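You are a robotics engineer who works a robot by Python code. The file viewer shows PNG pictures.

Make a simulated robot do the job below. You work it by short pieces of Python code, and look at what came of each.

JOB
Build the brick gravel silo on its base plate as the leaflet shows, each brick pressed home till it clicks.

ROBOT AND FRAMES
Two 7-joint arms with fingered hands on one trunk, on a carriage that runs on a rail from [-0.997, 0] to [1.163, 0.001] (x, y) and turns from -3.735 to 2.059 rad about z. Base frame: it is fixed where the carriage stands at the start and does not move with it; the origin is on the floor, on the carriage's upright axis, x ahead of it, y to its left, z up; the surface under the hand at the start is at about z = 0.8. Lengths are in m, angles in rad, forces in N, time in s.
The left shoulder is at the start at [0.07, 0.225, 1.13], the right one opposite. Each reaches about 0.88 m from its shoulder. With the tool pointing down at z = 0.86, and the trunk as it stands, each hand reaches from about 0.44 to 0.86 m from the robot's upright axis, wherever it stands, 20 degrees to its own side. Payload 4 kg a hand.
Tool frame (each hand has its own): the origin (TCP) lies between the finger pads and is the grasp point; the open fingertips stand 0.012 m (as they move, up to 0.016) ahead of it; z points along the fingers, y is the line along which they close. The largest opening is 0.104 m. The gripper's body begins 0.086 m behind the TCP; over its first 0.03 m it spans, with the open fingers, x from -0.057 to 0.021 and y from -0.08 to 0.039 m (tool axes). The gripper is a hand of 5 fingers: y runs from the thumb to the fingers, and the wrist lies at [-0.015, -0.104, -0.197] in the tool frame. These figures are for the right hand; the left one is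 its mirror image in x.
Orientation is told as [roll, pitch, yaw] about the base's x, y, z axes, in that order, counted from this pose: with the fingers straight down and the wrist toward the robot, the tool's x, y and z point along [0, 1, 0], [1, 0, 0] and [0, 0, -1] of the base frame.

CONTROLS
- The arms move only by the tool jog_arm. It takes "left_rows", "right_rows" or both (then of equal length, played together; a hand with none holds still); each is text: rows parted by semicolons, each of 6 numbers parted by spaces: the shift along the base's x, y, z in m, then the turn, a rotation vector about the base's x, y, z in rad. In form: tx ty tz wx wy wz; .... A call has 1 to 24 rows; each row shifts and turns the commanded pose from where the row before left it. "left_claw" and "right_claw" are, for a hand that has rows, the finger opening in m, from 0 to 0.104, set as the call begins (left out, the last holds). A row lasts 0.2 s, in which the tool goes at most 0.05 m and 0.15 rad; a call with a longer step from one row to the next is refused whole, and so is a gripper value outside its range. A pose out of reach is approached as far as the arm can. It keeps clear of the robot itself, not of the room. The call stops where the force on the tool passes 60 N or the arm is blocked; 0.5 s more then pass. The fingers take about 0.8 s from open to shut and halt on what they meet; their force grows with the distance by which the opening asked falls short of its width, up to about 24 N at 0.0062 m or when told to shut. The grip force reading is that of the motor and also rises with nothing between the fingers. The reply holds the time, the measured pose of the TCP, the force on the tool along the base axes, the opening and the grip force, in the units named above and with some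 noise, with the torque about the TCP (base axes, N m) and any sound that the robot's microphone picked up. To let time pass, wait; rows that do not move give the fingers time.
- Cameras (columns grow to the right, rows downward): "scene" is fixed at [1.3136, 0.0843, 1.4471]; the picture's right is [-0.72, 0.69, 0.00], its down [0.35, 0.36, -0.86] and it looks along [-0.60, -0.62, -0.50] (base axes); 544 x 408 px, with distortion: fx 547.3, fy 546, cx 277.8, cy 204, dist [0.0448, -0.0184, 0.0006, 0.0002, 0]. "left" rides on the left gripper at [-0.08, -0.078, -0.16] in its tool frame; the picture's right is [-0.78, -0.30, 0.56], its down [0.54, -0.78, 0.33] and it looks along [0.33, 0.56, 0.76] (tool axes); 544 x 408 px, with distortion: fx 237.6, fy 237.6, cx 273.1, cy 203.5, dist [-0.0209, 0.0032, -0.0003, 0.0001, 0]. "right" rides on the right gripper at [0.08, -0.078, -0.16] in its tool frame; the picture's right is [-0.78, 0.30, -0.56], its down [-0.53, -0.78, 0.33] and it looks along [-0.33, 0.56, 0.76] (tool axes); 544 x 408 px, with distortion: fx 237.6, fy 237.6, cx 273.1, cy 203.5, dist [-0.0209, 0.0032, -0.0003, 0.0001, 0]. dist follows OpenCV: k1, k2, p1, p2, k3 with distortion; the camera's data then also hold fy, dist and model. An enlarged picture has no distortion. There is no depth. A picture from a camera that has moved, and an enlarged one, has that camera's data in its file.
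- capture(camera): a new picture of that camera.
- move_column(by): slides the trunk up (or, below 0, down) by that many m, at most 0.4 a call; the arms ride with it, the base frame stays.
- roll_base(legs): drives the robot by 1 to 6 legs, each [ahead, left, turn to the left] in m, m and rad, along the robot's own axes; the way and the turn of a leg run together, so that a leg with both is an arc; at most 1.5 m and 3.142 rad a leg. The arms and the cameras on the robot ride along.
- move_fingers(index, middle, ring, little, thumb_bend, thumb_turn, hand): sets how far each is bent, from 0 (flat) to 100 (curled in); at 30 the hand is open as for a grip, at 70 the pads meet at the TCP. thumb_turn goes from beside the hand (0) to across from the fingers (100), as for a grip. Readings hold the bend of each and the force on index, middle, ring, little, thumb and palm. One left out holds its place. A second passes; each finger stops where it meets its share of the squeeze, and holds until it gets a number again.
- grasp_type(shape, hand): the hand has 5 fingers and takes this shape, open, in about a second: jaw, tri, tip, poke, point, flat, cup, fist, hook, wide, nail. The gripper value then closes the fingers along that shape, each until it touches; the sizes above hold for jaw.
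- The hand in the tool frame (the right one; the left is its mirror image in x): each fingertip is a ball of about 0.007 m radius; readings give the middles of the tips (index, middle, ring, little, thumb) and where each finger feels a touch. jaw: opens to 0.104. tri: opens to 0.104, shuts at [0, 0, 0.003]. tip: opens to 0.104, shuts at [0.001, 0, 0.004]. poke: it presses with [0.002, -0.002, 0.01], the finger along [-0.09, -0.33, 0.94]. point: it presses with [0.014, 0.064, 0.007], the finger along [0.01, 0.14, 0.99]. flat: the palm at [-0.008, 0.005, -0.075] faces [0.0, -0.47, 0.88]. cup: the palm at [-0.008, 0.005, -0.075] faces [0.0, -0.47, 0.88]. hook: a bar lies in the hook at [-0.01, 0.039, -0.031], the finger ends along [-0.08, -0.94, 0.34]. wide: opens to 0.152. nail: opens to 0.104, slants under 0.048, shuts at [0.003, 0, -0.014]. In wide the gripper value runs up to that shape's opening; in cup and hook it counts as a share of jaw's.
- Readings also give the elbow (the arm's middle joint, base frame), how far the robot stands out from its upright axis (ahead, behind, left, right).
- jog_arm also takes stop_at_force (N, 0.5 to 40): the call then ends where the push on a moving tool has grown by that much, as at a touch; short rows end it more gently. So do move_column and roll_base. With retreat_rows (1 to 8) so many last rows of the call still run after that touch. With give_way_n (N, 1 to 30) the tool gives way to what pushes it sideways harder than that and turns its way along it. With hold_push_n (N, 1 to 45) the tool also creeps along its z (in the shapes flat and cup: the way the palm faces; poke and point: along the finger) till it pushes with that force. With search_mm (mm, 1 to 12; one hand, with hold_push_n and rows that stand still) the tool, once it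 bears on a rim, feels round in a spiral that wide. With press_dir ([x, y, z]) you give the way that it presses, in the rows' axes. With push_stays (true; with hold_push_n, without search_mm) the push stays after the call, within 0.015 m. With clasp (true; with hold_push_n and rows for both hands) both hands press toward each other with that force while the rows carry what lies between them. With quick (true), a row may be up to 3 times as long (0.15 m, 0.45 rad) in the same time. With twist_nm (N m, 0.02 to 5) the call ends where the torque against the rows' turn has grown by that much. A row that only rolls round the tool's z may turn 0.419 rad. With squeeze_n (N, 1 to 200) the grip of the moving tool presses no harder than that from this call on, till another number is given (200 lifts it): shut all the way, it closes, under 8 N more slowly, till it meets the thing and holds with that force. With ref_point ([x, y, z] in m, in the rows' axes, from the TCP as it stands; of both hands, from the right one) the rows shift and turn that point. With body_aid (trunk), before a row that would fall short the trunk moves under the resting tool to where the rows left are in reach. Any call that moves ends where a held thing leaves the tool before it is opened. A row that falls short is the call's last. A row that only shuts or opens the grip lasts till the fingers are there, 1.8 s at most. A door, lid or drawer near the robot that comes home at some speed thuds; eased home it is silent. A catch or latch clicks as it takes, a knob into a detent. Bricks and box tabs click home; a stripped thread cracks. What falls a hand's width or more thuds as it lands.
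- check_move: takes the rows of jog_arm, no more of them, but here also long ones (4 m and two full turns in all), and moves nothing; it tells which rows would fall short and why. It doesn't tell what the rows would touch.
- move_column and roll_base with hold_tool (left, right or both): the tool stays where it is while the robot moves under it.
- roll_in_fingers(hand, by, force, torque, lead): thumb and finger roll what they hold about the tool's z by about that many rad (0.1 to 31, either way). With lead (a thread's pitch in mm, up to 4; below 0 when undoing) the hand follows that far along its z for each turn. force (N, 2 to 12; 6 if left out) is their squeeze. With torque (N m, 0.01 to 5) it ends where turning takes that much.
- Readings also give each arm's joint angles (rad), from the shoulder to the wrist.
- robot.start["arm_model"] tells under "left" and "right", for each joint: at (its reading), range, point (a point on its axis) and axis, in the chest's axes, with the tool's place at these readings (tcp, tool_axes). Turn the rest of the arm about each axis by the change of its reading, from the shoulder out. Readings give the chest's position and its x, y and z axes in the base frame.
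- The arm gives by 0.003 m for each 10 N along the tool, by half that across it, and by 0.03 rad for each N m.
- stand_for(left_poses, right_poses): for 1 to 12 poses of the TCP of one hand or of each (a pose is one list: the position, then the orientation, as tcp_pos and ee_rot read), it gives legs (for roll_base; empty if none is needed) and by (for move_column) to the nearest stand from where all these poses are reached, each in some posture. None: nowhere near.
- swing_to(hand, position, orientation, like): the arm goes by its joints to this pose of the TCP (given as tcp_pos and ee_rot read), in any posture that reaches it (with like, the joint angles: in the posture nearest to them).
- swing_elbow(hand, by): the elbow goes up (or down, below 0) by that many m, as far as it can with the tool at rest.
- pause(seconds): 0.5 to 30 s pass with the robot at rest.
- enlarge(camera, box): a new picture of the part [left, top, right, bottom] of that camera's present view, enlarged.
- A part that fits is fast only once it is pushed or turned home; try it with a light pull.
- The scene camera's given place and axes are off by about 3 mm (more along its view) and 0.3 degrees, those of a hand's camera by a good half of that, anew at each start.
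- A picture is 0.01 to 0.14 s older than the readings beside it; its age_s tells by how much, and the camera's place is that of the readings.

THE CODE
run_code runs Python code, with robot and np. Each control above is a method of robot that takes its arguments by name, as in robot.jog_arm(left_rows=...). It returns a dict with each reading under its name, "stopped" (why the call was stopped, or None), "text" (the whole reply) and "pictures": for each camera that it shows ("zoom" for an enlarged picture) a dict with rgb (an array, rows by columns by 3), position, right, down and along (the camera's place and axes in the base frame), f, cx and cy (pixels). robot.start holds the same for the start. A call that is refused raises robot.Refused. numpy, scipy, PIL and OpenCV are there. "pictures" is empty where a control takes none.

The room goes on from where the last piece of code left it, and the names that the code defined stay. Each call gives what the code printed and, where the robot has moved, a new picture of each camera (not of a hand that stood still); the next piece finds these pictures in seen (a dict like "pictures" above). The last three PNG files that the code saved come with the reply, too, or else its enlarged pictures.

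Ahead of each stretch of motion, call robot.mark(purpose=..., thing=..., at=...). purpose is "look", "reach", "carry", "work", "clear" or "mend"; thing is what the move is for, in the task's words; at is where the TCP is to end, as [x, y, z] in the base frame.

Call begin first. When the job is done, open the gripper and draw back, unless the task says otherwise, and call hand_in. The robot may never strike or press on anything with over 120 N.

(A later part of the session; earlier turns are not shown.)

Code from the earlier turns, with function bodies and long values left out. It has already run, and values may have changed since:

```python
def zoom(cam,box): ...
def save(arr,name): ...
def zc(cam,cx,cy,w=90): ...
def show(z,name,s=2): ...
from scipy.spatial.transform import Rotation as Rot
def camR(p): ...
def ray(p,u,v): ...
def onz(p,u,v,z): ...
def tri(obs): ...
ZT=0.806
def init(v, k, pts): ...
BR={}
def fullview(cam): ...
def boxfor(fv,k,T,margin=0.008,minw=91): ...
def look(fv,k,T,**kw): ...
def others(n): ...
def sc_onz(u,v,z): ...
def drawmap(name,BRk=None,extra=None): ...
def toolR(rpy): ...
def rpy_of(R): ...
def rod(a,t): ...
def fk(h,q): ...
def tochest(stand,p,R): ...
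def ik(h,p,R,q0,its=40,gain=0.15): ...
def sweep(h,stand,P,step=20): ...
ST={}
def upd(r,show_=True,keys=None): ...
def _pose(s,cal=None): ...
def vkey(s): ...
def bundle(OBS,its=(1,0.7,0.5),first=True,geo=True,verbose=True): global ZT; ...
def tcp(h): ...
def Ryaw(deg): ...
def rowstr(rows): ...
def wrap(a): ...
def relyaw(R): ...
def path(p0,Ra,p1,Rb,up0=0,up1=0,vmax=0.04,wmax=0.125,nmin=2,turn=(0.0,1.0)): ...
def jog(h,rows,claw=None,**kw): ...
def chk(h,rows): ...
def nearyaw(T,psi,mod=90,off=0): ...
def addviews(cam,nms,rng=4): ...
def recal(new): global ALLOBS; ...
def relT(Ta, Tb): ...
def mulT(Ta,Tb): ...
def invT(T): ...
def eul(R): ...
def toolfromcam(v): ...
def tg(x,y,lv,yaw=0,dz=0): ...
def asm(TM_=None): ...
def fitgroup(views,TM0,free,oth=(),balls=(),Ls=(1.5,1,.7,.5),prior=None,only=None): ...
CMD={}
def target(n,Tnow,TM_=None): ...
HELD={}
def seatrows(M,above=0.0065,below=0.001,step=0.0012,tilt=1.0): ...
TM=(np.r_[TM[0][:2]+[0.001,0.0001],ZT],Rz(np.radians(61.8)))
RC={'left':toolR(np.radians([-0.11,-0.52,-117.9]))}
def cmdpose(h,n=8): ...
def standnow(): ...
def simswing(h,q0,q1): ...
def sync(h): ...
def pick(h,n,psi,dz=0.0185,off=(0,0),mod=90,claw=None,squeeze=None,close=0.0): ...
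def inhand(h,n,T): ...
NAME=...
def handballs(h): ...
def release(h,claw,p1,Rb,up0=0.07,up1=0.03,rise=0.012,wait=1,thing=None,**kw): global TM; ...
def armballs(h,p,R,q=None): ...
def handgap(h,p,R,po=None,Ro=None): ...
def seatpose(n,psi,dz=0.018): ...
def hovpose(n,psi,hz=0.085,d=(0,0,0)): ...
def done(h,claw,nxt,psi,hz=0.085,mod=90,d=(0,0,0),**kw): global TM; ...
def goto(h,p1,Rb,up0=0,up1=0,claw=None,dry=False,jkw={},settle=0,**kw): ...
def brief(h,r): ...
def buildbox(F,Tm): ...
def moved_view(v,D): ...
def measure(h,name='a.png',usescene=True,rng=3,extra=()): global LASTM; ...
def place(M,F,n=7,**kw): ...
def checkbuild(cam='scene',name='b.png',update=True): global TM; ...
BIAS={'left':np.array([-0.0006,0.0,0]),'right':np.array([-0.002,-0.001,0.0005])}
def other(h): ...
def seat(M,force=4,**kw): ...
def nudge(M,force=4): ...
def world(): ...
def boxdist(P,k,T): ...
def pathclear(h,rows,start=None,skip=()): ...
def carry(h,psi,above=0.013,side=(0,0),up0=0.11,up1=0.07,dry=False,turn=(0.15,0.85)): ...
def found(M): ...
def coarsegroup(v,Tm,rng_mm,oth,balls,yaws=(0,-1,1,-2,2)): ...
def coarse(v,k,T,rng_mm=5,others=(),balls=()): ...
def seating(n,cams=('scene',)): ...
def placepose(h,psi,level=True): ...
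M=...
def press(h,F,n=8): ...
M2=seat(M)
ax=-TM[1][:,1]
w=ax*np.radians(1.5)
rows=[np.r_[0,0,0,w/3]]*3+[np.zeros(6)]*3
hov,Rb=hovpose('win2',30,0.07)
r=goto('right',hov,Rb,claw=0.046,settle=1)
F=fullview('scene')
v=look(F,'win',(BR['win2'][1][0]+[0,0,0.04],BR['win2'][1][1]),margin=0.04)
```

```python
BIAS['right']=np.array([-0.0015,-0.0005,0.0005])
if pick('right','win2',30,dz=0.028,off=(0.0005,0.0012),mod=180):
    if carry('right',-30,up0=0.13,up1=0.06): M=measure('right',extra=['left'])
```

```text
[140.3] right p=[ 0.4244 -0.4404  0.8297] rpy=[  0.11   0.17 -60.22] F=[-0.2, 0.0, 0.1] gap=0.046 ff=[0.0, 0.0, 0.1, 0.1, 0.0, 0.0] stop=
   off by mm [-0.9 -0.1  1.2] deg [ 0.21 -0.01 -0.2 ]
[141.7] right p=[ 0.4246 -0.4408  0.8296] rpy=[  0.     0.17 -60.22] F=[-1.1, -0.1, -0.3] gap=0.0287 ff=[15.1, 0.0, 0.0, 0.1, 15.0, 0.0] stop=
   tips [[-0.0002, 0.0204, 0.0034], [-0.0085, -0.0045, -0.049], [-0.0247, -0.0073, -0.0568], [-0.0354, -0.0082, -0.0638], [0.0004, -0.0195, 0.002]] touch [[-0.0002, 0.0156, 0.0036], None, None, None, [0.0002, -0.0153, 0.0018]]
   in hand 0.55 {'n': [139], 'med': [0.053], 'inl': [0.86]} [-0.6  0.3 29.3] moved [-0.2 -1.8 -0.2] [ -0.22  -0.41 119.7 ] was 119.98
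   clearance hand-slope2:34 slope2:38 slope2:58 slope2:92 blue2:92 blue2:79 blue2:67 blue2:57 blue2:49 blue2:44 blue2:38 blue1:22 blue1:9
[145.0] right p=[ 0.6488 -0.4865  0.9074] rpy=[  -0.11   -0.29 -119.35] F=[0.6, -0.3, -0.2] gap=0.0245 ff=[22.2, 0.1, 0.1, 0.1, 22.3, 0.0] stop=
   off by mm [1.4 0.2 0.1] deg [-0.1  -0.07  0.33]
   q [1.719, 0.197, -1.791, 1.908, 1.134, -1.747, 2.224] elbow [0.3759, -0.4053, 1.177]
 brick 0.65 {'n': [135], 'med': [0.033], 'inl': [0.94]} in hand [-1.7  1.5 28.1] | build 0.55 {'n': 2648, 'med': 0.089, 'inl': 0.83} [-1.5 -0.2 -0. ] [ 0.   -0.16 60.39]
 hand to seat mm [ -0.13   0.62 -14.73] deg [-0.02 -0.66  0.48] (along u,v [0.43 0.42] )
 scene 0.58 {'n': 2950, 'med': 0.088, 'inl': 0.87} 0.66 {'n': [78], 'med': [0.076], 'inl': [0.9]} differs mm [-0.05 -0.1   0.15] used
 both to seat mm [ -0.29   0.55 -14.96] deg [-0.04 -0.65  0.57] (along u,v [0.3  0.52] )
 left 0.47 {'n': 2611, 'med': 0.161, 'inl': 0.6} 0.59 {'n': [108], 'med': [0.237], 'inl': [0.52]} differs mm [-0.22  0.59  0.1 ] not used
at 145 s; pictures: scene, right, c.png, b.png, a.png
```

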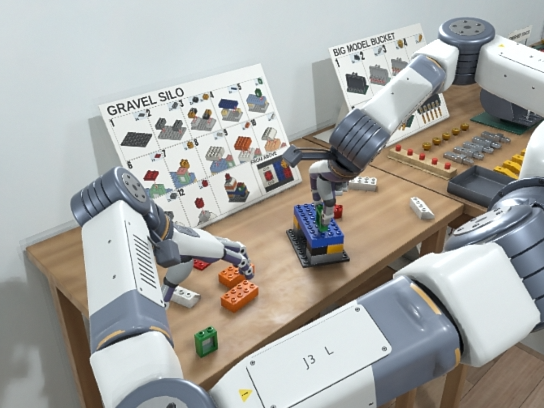

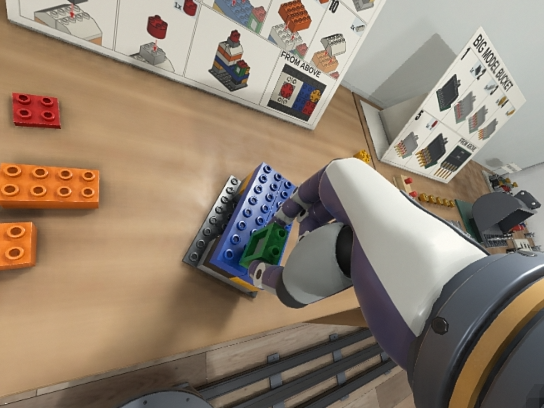

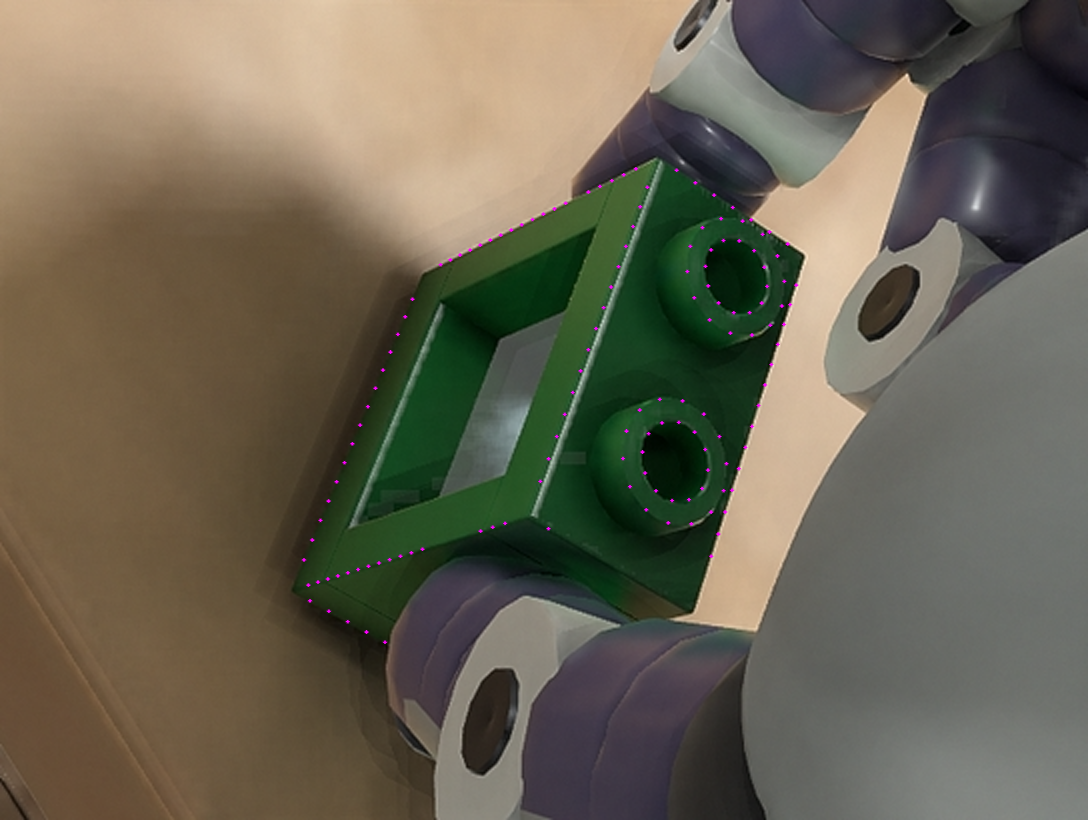

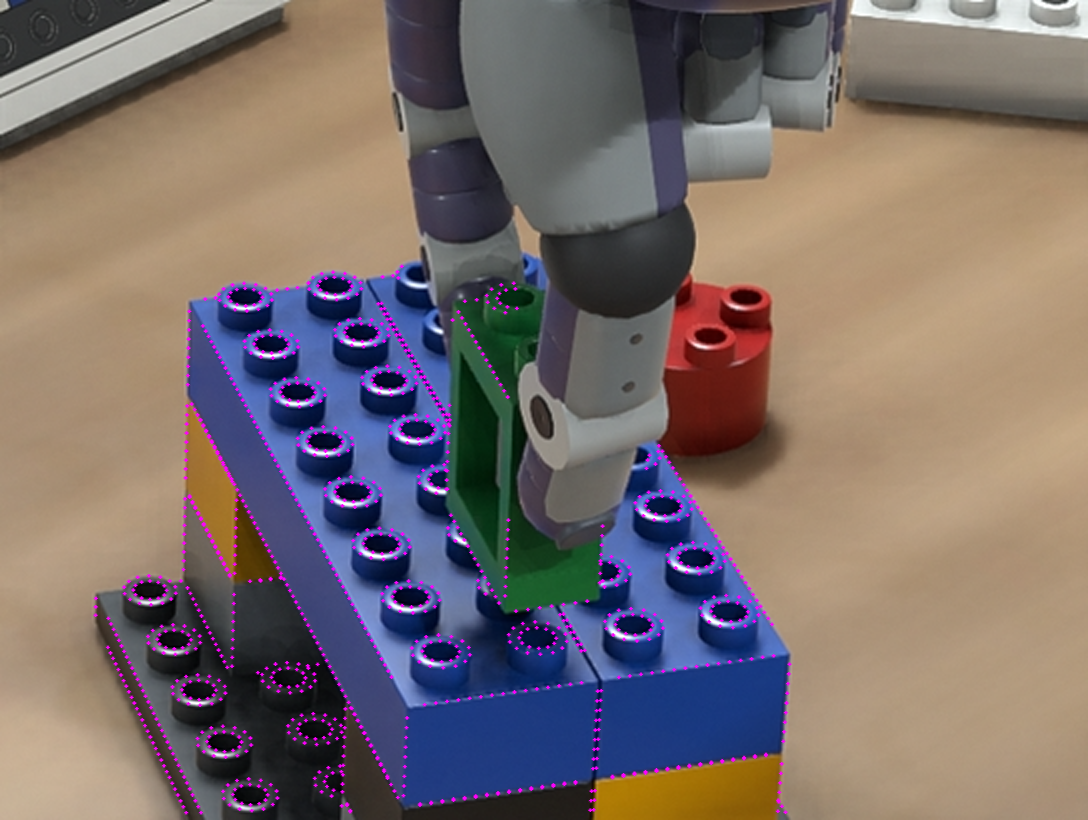

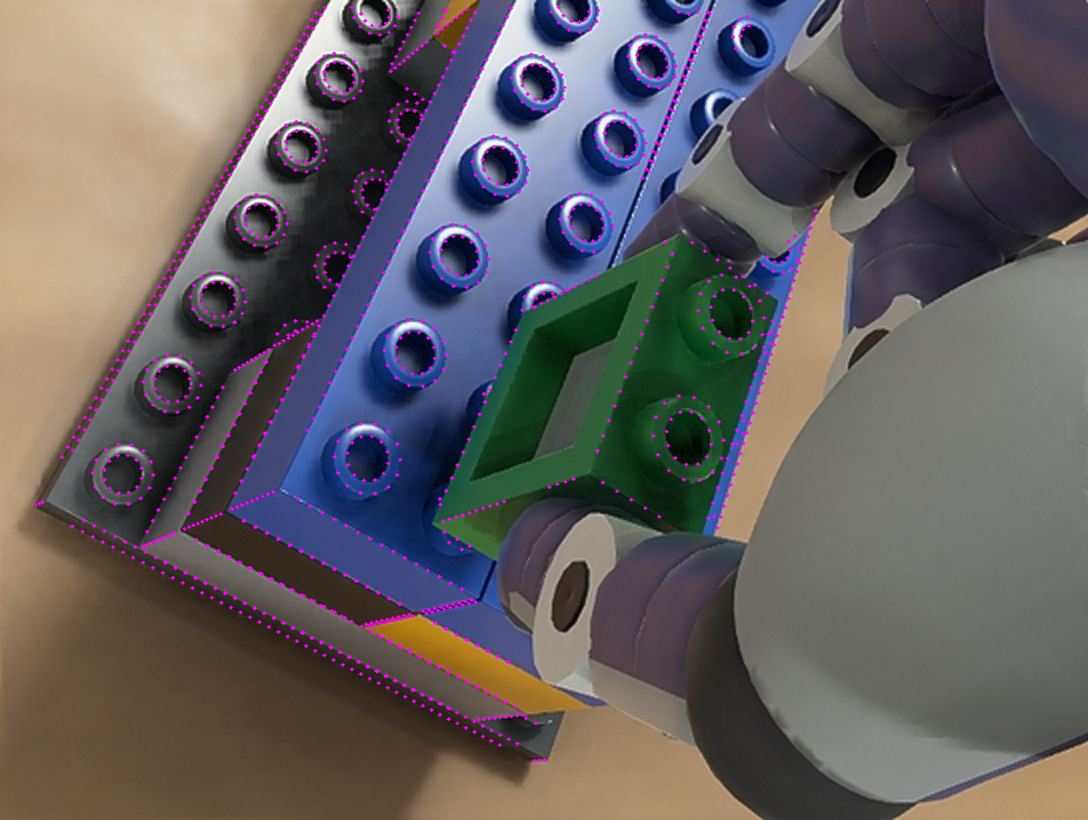

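```python
ok=place(M,13,6); print(ok)
```

```text
[147.2] right p=[ 0.6469 -0.4858  0.8962] rpy=[   0.46    0.11 -118.89] F=[0.0, 0.1, 1.0] gap=0.0239 ff=[22.2, 0.0, 0.0, 0.0, 22.1, 0.1] stop=stopped in row 9 (right hand): the force on the tool changed by as much as was asked; the 
 brick 0.66 {'n': [152], 'med': [0.049], 'inl': [0.93]} in hand [-0.6  1.9 27.4] | build 0.57 {'n': 2701, 'med': 0.088, 'inl': 0.83} [-1.2 -1.3 -0. ] [-0.09 -0.06 60.32]
 hand to seat mm [ 0.95 -0.13 -4.26] deg [ 0.15  0.22 -3.05] (along u,v [ 0.35 -0.88] )
 scene 0.61 {'n': 2870, 'med': 0.087, 'inl': 0.88} 0.71 {'n': [108], 'med': [0.047], 'inl': [0.95]} differs mm [ 0.03 -0.04  0.01] used
 both to seat mm [ 0.85 -0.17 -4.38] deg [ 0.13  0.24 -3.02] (along u,v [ 0.27 -0.81] )
 left 0.49 {'n': 2519, 'med': 0.149, 'inl': 0.62} 0.56 {'n': [130], 'med': [0.168], 'inl': [0.72]} differs mm [-0.1   0.28  0.04] not used
[148.9] right p=[ 0.6471 -0.4853  0.896 ] rpy=[   0.46    0.06 -122.33] F=[-0.9, -0.1, 0.9] gap=0.0244 ff=[22.8, 0.0, 0.0, 0.0, 22.8, 0.0] stop=stopped in row 6 (right hand): the force on the tool changed by as much as was asked; the 
 brick 0.62 {'n': [143], 'med': [0.041], 'inl': [0.95]} in hand [-1.1  2.4 26.7] | build 0.54 {'n': 2669, 'med': 0.085, 'inl': 0.83} [-2.2 -0.9  0.5] [ 0.02 -0.08 60.4 ]
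 hand to seat mm [ 0.57 -0.29 -4.19] deg [0.35 0.34 1.4 ] (along u,v [ 0.02 -0.64] )
 scene 0.59 {'n': 2929, 'med': 0.086, 'inl': 0.88} 0.75 {'n': [85], 'med': [0.05], 'inl': [0.93]} differs mm [ 0.04 -0.04 -0.  ] used
 both to seat mm [ 0.46 -0.34 -4.31] deg [0.29 0.35 1.49] (along u,v [-0.07 -0.57] )
 left 0.48 {'n': 2474, 'med': 0.152, 'inl': 0.64} 0.55 {'n': [127], 'med': [0.164], 'inl': [0.72]} differs mm [-0.07  0.23  0.  ] not used
NOT on its studs
False
at 149 s; pictures: scene, right, b.png, a.png
```

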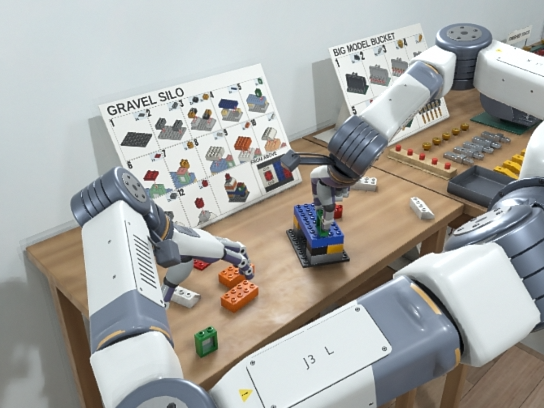

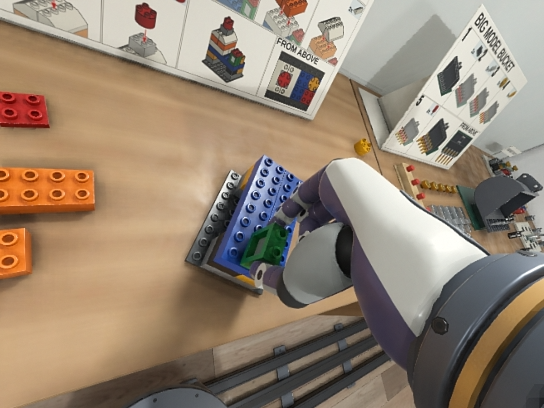

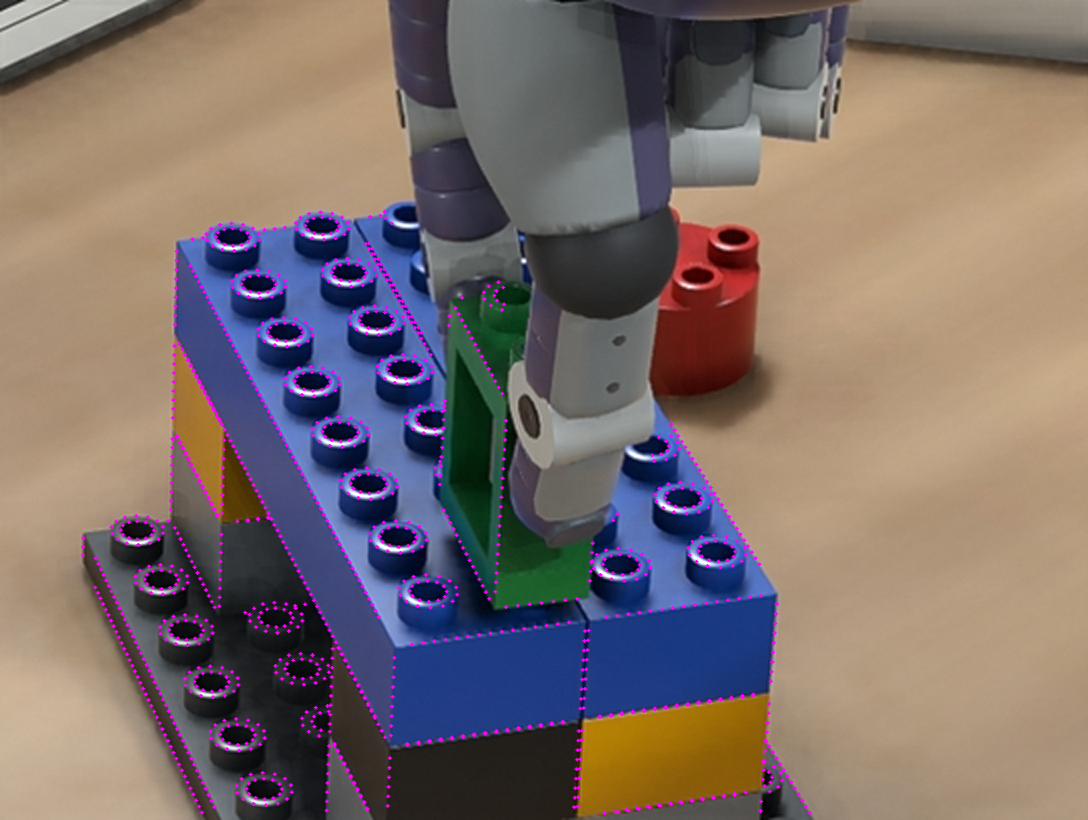

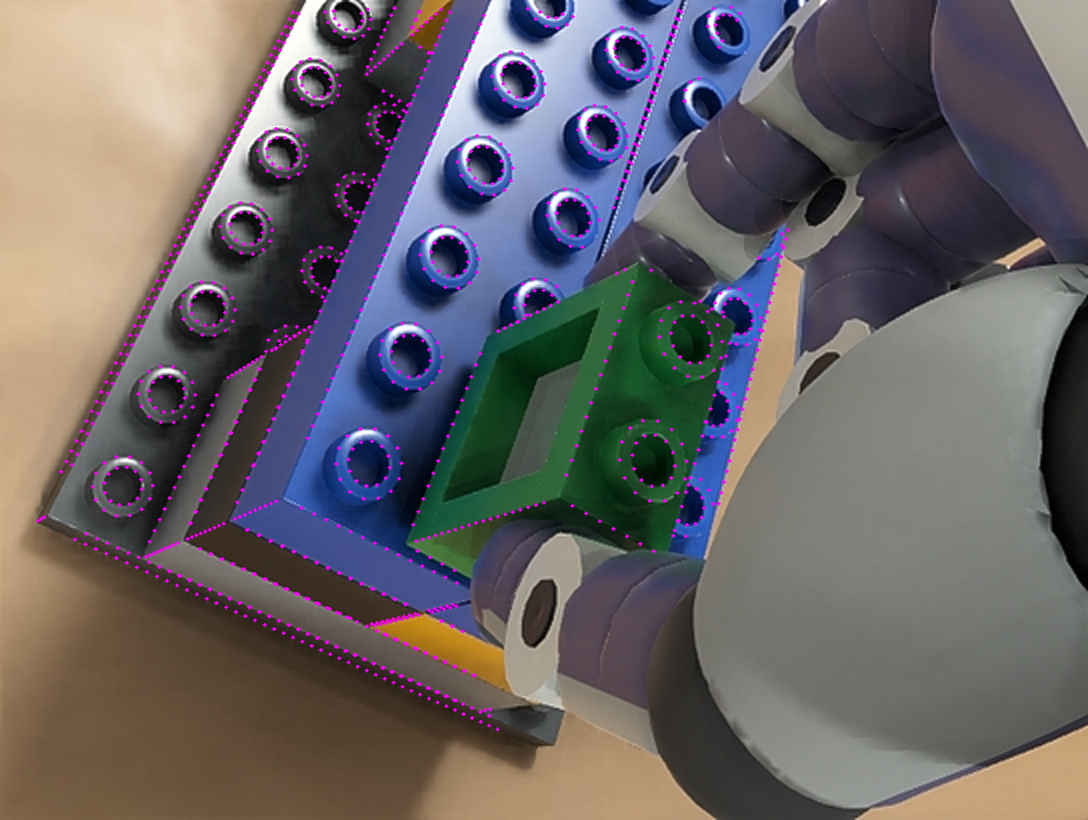

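```python
M=LASTM; d=M['d']; w=M['w']*[0,0,1]
r=jog('right',[np.r_[d[0]*.5,d[1]*.5,0.0012,w*.5],np.r_[d[0]*.5,d[1]*.5,0,w*.5]]); RC['right']=Rot.from_rotvec(w).as_matrix()@RC['right']
print(ST['right_fingertips'],ST['right_touch']); M=measure('right')
```

```text
[149.6] right p=[ 0.6479 -0.4866  0.8977] rpy=[   0.52    0.06 -120.49] F=[0.3, -0.1, 0.0] gap=0.0244 ff=[22.5, 0.1, 0.1, 0.0, 22.6, 0.1] stop=
[[-0.0002, 0.0204, 0.0034], [-0.0089, -0.0039, -0.0589], [-0.0252, -0.0036, -0.0649], [-0.0371, -0.0058, -0.0715], [-0.0003, -0.0199, 0.003]] [[-0.0001, 0.0174, 0.0043], None, None, None, [-0.0004, -0.0146, 0.0034]]
 brick 0.66 {'n': [138], 'med': [0.041], 'inl': [0.95]} in hand [-2.1  1.5 28.8] | build 0.53 {'n': 2655, 'med': 0.086, 'inl': 0.82} [-1.9 -0.7 -0.6] [-0.11 -0.11 60.19]
 hand to seat mm [ 0.51 -0.05 -4.96] deg [-0.24 -0.25 -0.5 ] (along u,v [ 0.2  -0.46] )
 scene 0.59 {'n': 2902, 'med': 0.088, 'inl': 0.88} 0.7 {'n': [80], 'med': [0.047], 'inl': [0.93]} differs mm [ 0.05  0.02 -0.08] used
 both to seat mm [ 0.5  -0.04 -4.89] deg [-0.25 -0.2  -0.52] (along u,v [ 0.2  -0.45] )
at 150 s; pictures: scene, b.png, a.png
```

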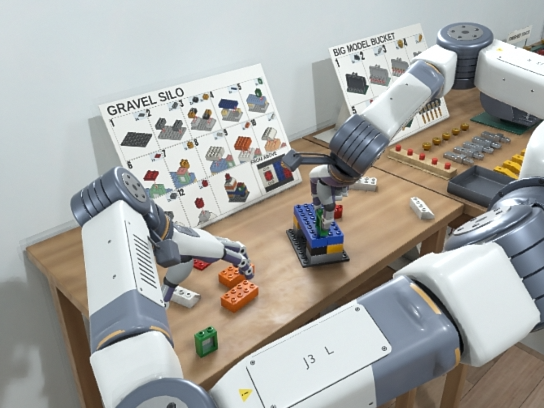

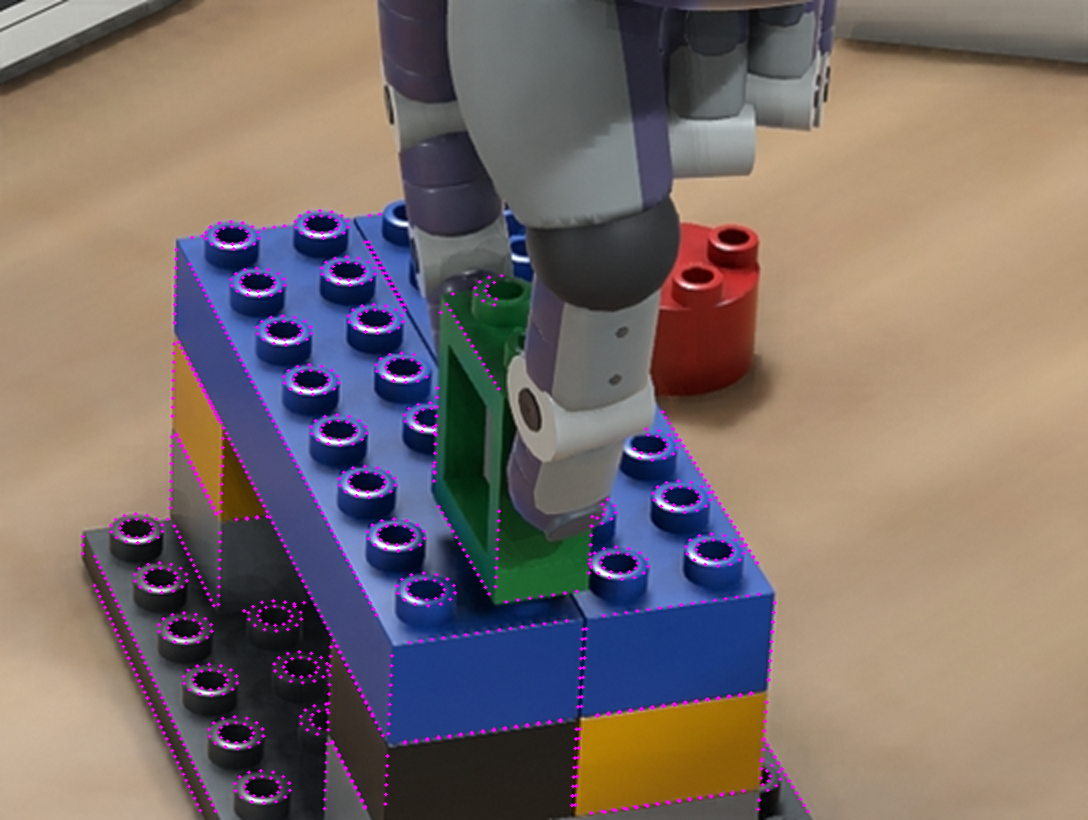

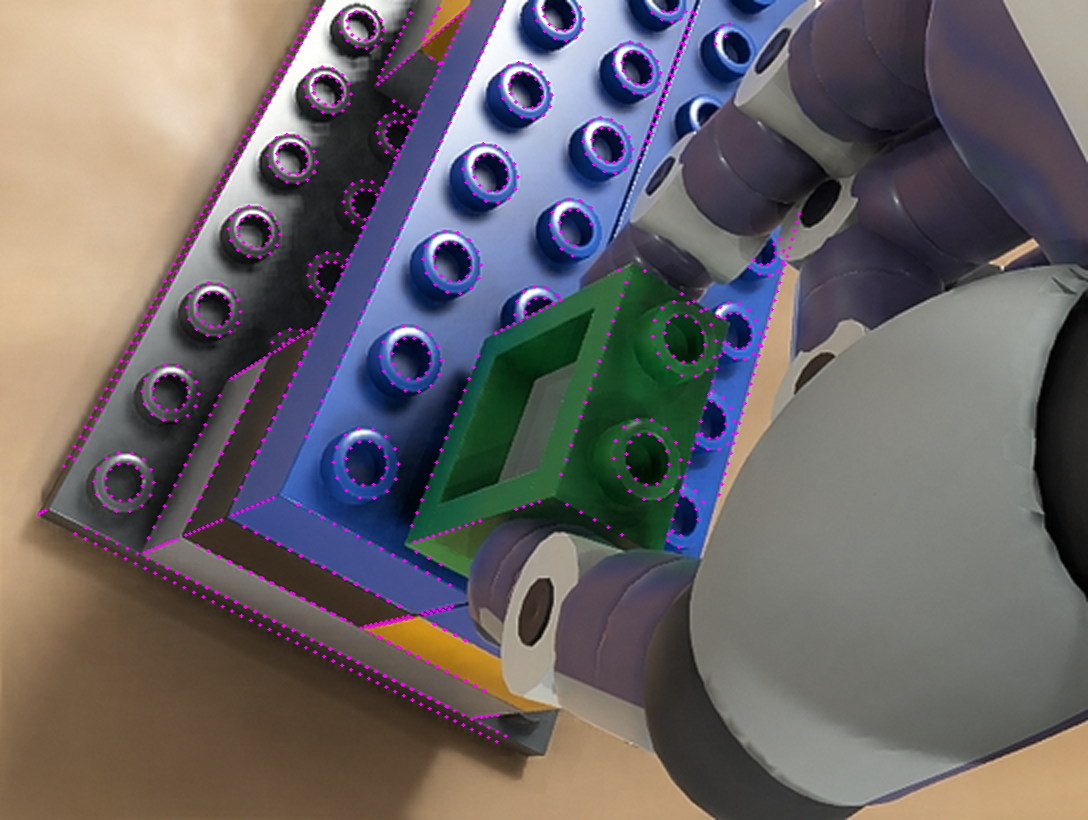

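```python
M['d']=M['d']+np.array([0.0004,-0.0002,0]); M2=nudge(M)
if found(M2): heard,M3=press('right',13,6)
```

```text
[151.5] right p=[ 0.6491 -0.4863  0.8952] rpy=[   0.46    0.17 -120.84] F=[-0.4, -0.6, 1.8] gap=0.0246 ff=[23.2, 0.0, 0.0, 0.0, 23.0, 0.1] stop=stopped in row 7 (right hand): the force on the tool changed by as much as was asked; the 
 brick 0.52 {'n': [140], 'med': [0.035], 'inl': [0.97]} in hand [-2.1  2.  25.5] | build 0.55 {'n': 2531, 'med': 0.088, 'inl': 0.82} [-2.9 -0.5  0.8] [-0.03  0.01 60.18]
 hand to seat mm [-1.38  0.29 -4.44] deg [-1.28 -1.84  3.58] (along u,v [-0.44  1.34] )
 scene 0.59 {'n': 2879, 'med': 0.087, 'inl': 0.87} 0.74 {'n': [85], 'med': [0.035], 'inl': [0.97]} differs mm [ 0.04  0.09 -0.14] used
 both to seat mm [-1.32  0.29 -4.3 ] deg [-1.31 -1.8   3.58] (along u,v [-0.4  1.3] )
 left 0.49 {'n': 2442, 'med': 0.148, 'inl': 0.63} 0.57 {'n': [124], 'med': [0.165], 'inl': [0.65]} differs mm [-0.08  0.35 -0.05] not used
at 152 s; pictures: scene, b.png, a.png
```

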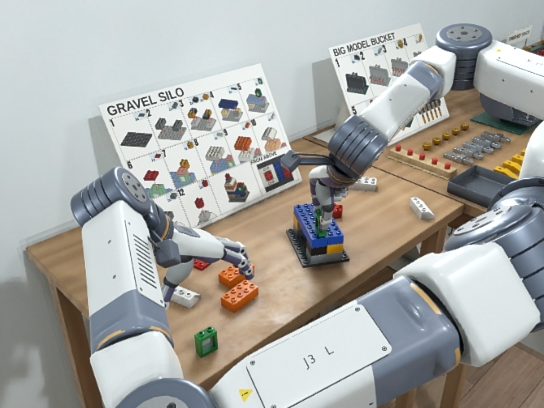

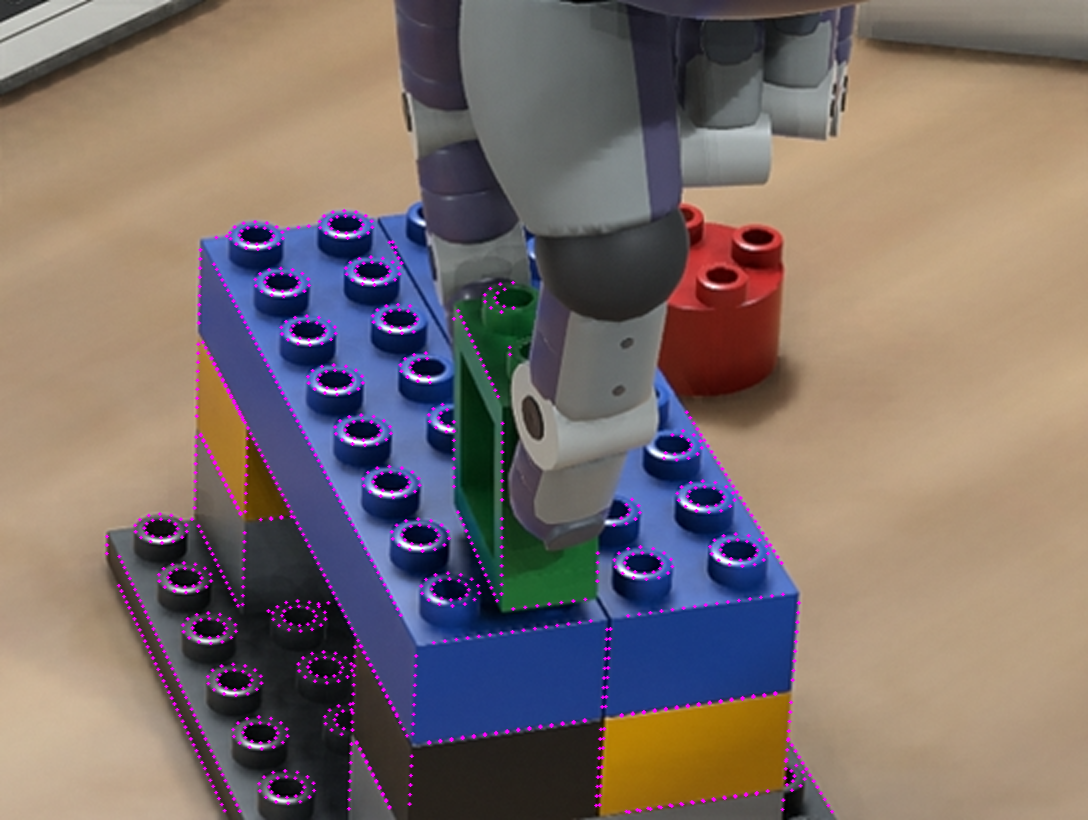

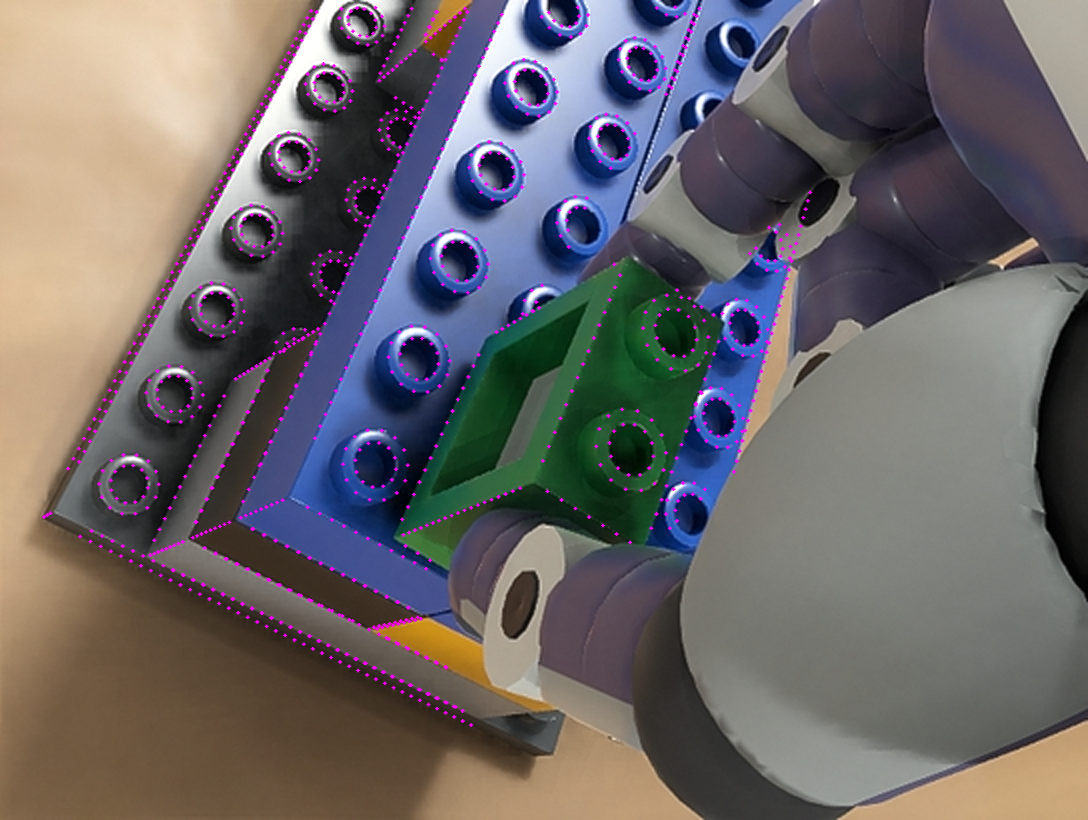

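```python
robot.mark(purpose='mend',thing=NAME['win2'],at=(tcp('right')[0]-[0,0,0.004]).round(3).tolist())
r=jog('right',[np.r_[0,0,0.002,0,0,0],np.zeros(6),np.zeros(6)],squeeze_n=11)
print(ST['right_fingertips'],ST['right_touch'],ST['right_bend']); M=measure('right')
```

```text
[152.6] right p=[ 0.6494 -0.4857  0.8972] rpy=[   0.46    0.17 -120.84] F=[-0.2, 0.2, -0.2] gap=0.0271 ff=[11.1, 0.0, 0.0, 0.1, 11.2, 0.1] stop=
[[-0.0002, 0.0204, 0.0034], [-0.0089, -0.0039, -0.0589], [-0.0252, -0.0036, -0.0649], [-0.0371, -0.0058, -0.0715], [0.0013, -0.0213, 0.0032]] [[0.0, 0.016, 0.0042], None, None, None, [0.0018, -0.0149, 0.0034]] [59.0, 100.0, 100.0, 100.0, 60.0, 100.0]
 brick 0.43 {'n': [140], 'med': [0.038], 'inl': [0.95]} in hand [ 0.6  2.8 27.6] | build 0.54 {'n': 2632, 'med': 0.086, 'inl': 0.82} [ 1.9 -4.   0.1] [ 0.02 -0.05 60.78]
 hand to seat mm [ 0.82 -1.5  -4.91] deg [0.59 0.69 6.5 ] (along u,v [-0.92 -1.45] )
 scene 0.6 {'n': 3005, 'med': 0.084, 'inl': 0.88} 0.7 {'n': [87], 'med': [0.054], 'inl': [0.87]} differs mm [ 0.04  0.01 -0.06] used
 both to seat mm [ 0.76 -1.51 -4.88] deg [0.57 0.79 6.57] (along u,v [-0.96 -1.4 ] )
at 153 s; pictures: scene, b.png, a.png
```

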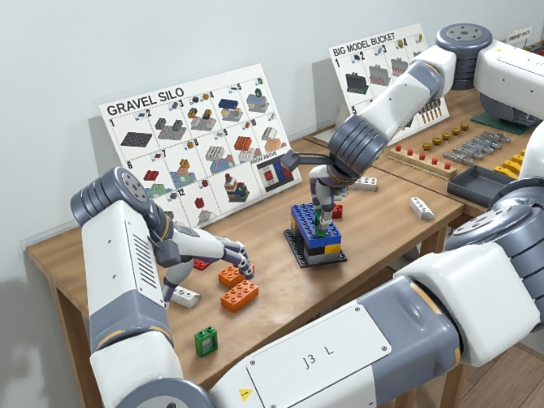

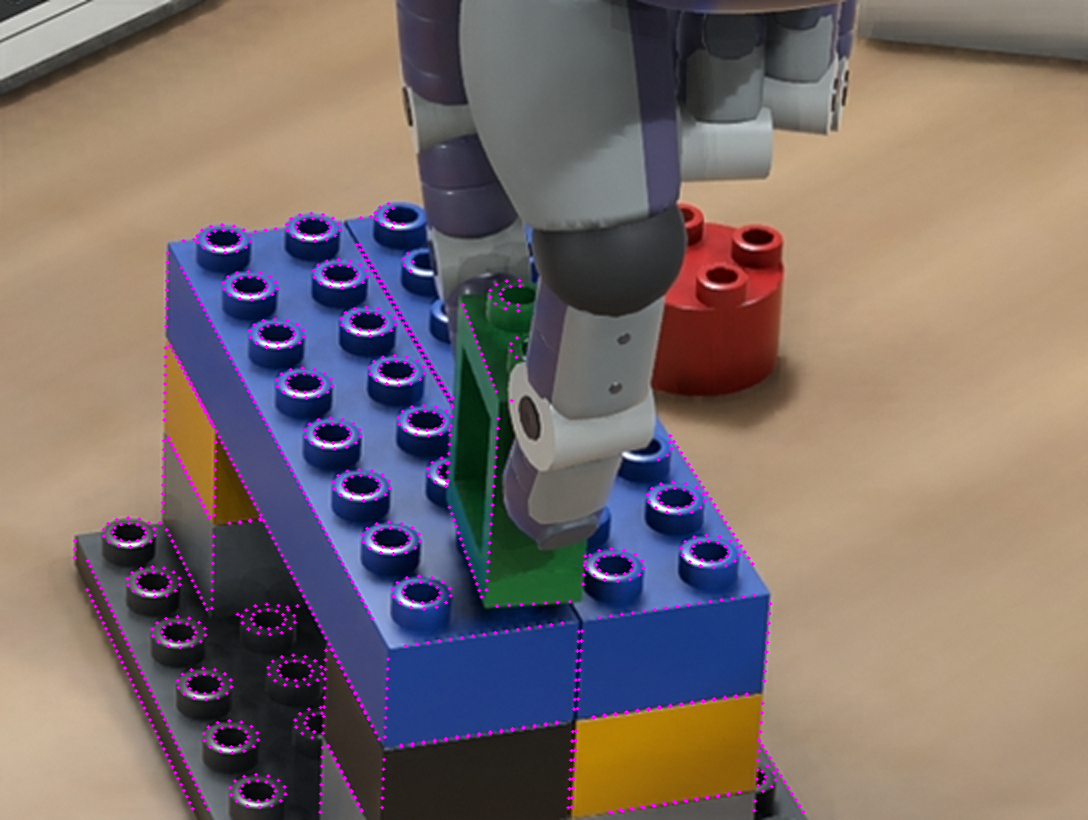

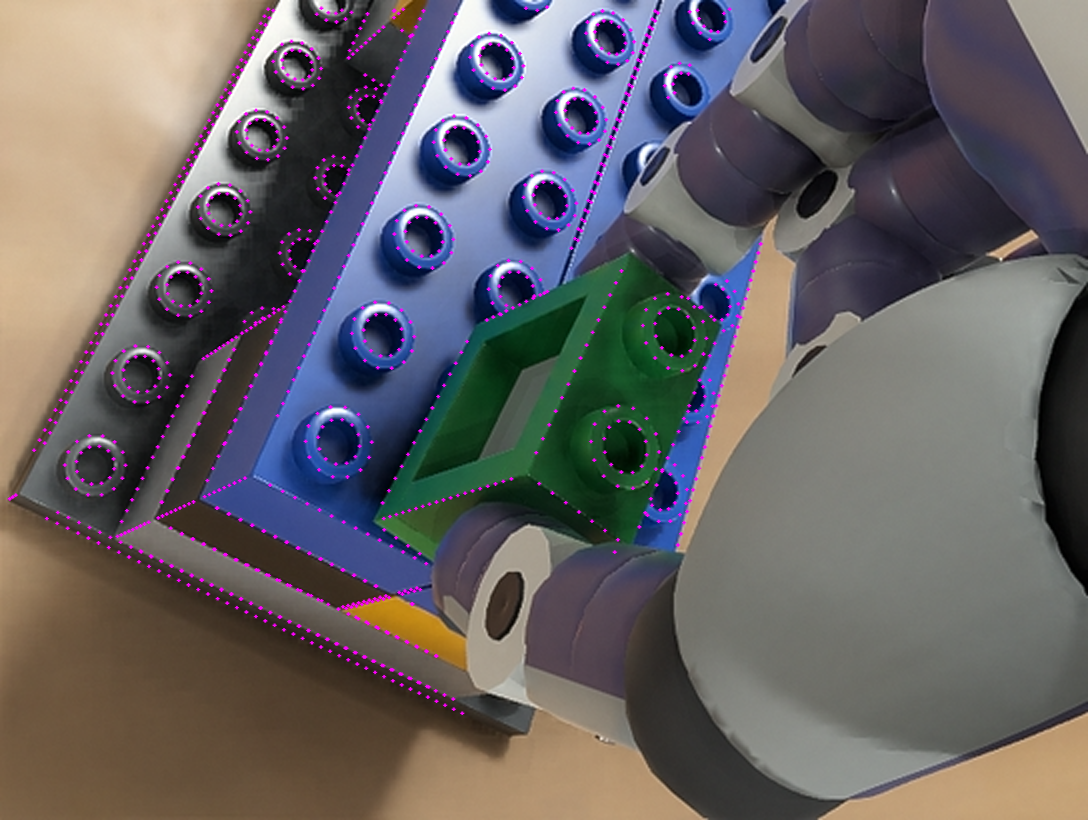

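```python
TM=(np.r_[M['Ta'][0][:2]-BIAS['right'][:2],ZT],Rz(yawof(M['Ta'][1])))
def aim(M,above=0.0062,settle=2):
    h=M['h']; rows,pseat=seatrows(M,above=above); rows=rows[:2]+[np.zeros(6)]*settle
    HELD[h]=(HELD[h][0],relT(tcp(h),M['Tb'])); RC[h]=Rot.from_rotvec(np.sum(rows,0)[3:]).as_matrix()@(CMD[h][1] if CMD.get(h) else RC[h]); CMD[h]=None
    jog(h,rows); print(ST[h+'_fingertips']); return measure(h)
M=aim(M)
```

```text
[153.6] right p=[ 0.6512 -0.4879  0.8996] rpy=[  -0.52    0.34 -114.59] F=[0.5, -0.3, 0.0] gap=0.0271 ff=[10.3, 0.0, 0.0, 0.0, 10.2, 0.0] stop=
[[0.0018, 0.0203, 0.0038], [-0.0089, -0.0039, -0.0589], [-0.0252, -0.0036, -0.0649], [-0.0371, -0.0058, -0.0715], [0.0011, -0.0207, 0.0029]]
 brick 0.49 {'n': [138], 'med': [0.036], 'inl': [0.94]} in hand [-0.1  3.2 27.9] | build 0.56 {'n': 2577, 'med': 0.093, 'inl': 0.8} [-1.2 -1.1 -0.1] [-0.   -0.02 60.8 ]
 hand to seat mm [ 0.3   0.04 -7.25] deg [ 0.15 -0.3  -3.68] (along u,v [ 0.18 -0.24] )
 scene 0.61 {'n': 2877, 'med': 0.085, 'inl': 0.88} 0.68 {'n': [105], 'med': [0.057], 'inl': [0.93]} differs mm [-0.04  0.03  0.01] used
 both to seat mm [ 0.31  0.04 -7.24] deg [ 0.17 -0.28 -3.67] (along u,v [ 0.18 -0.25] )
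at 154 s; pictures: scene, right, b.png, a.png
```

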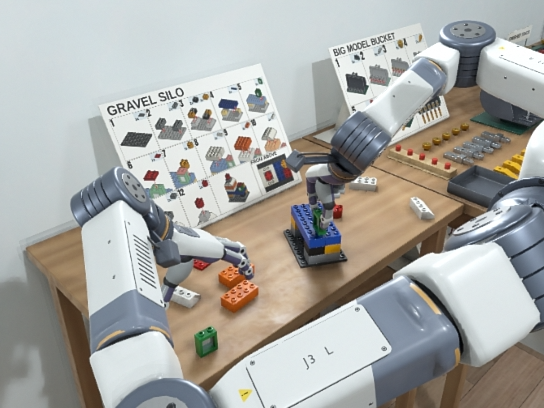

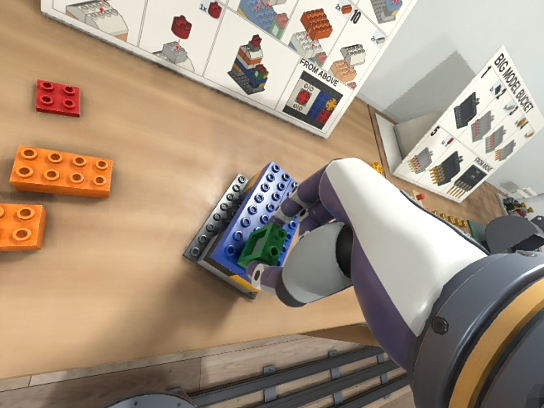

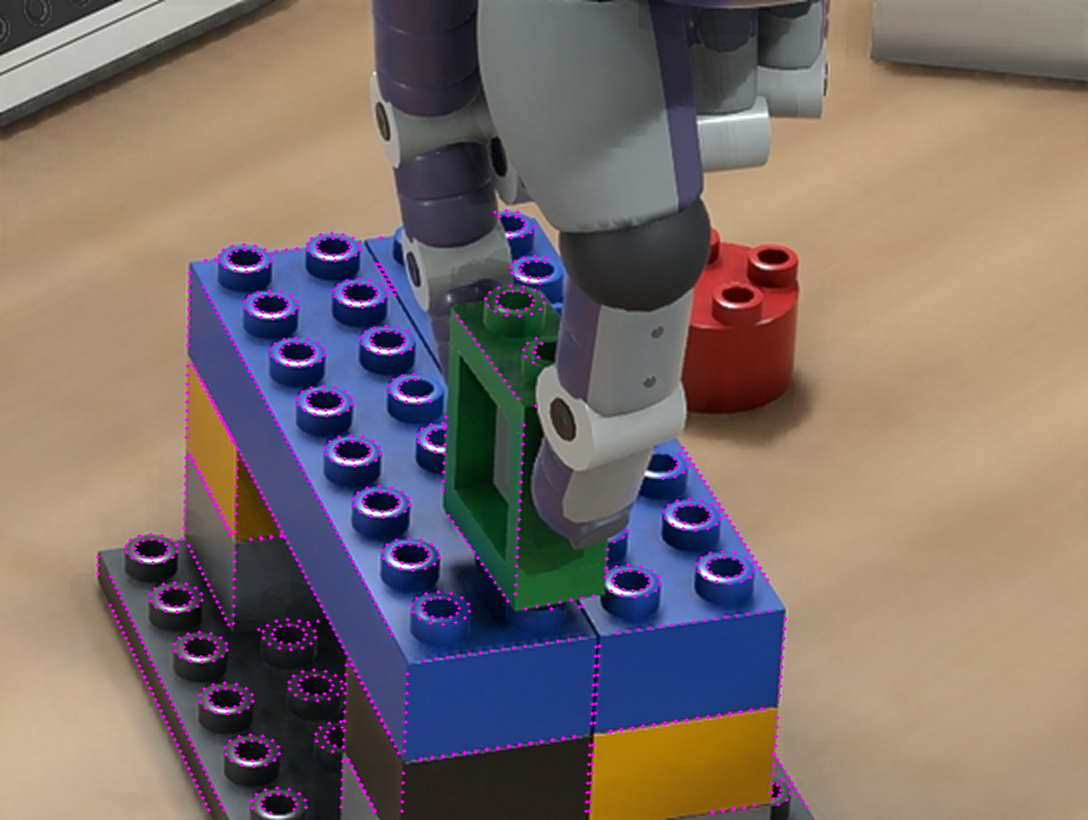

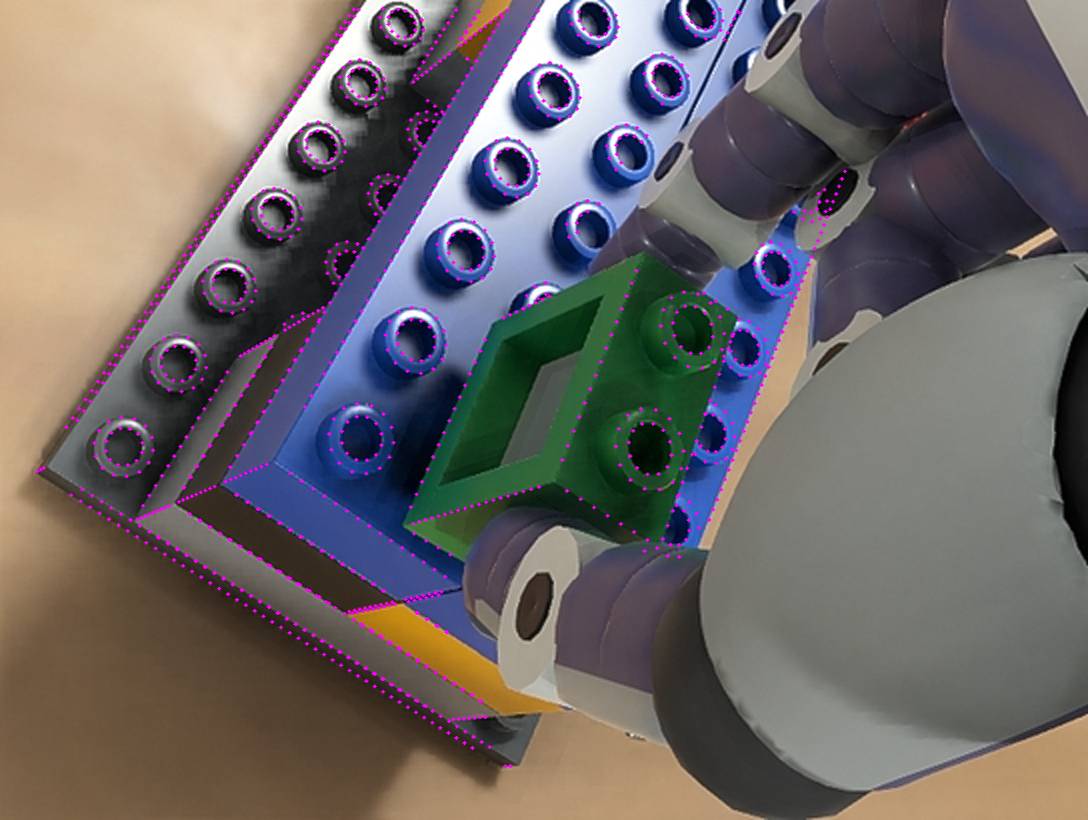

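```python
M=aim(M,above=0.0058,settle=1)
```

```text
[154.3] right p=[ 0.6499 -0.4875  0.8979] rpy=[  -0.4     0.46 -118.09] F=[-0.4, -1.0, -0.5] gap=0.0271 ff=[10.4, 0.0, 0.0, 0.0, 10.3, 0.1] stop=
[[0.0018, 0.0203, 0.0038], [-0.0089, -0.0039, -0.0589], [-0.0252, -0.0036, -0.0649], [-0.0371, -0.0058, -0.0715], [0.0011, -0.0207, 0.0029]]
 brick 0.57 {'n': [144], 'med': [0.036], 'inl': [0.92]} in hand [ 2.   4.3 28.8] | build 0.52 {'n': 2680, 'med': 0.088, 'inl': 0.82} [-1.2 -2.7 -0.5] [-0.05 -0.03 60.67]
 hand to seat mm [ 0.36 -0.18 -5.01] deg [ 0.17 -0.23 -0.14] (along u,v [ 0.02 -0.4 ] )
 scene 0.6 {'n': 2926, 'med': 0.087, 'inl': 0.89} 0.69 {'n': [107], 'med': [0.06], 'inl': [0.88]} differs mm [-0.04 -0.01  0.07] used
 both to seat mm [ 0.31 -0.19 -5.13] deg [ 0.19 -0.25 -0.17] (along u,v [-0.02 -0.36] )
at 154 s; pictures: scene, right, b.png, a.png
```

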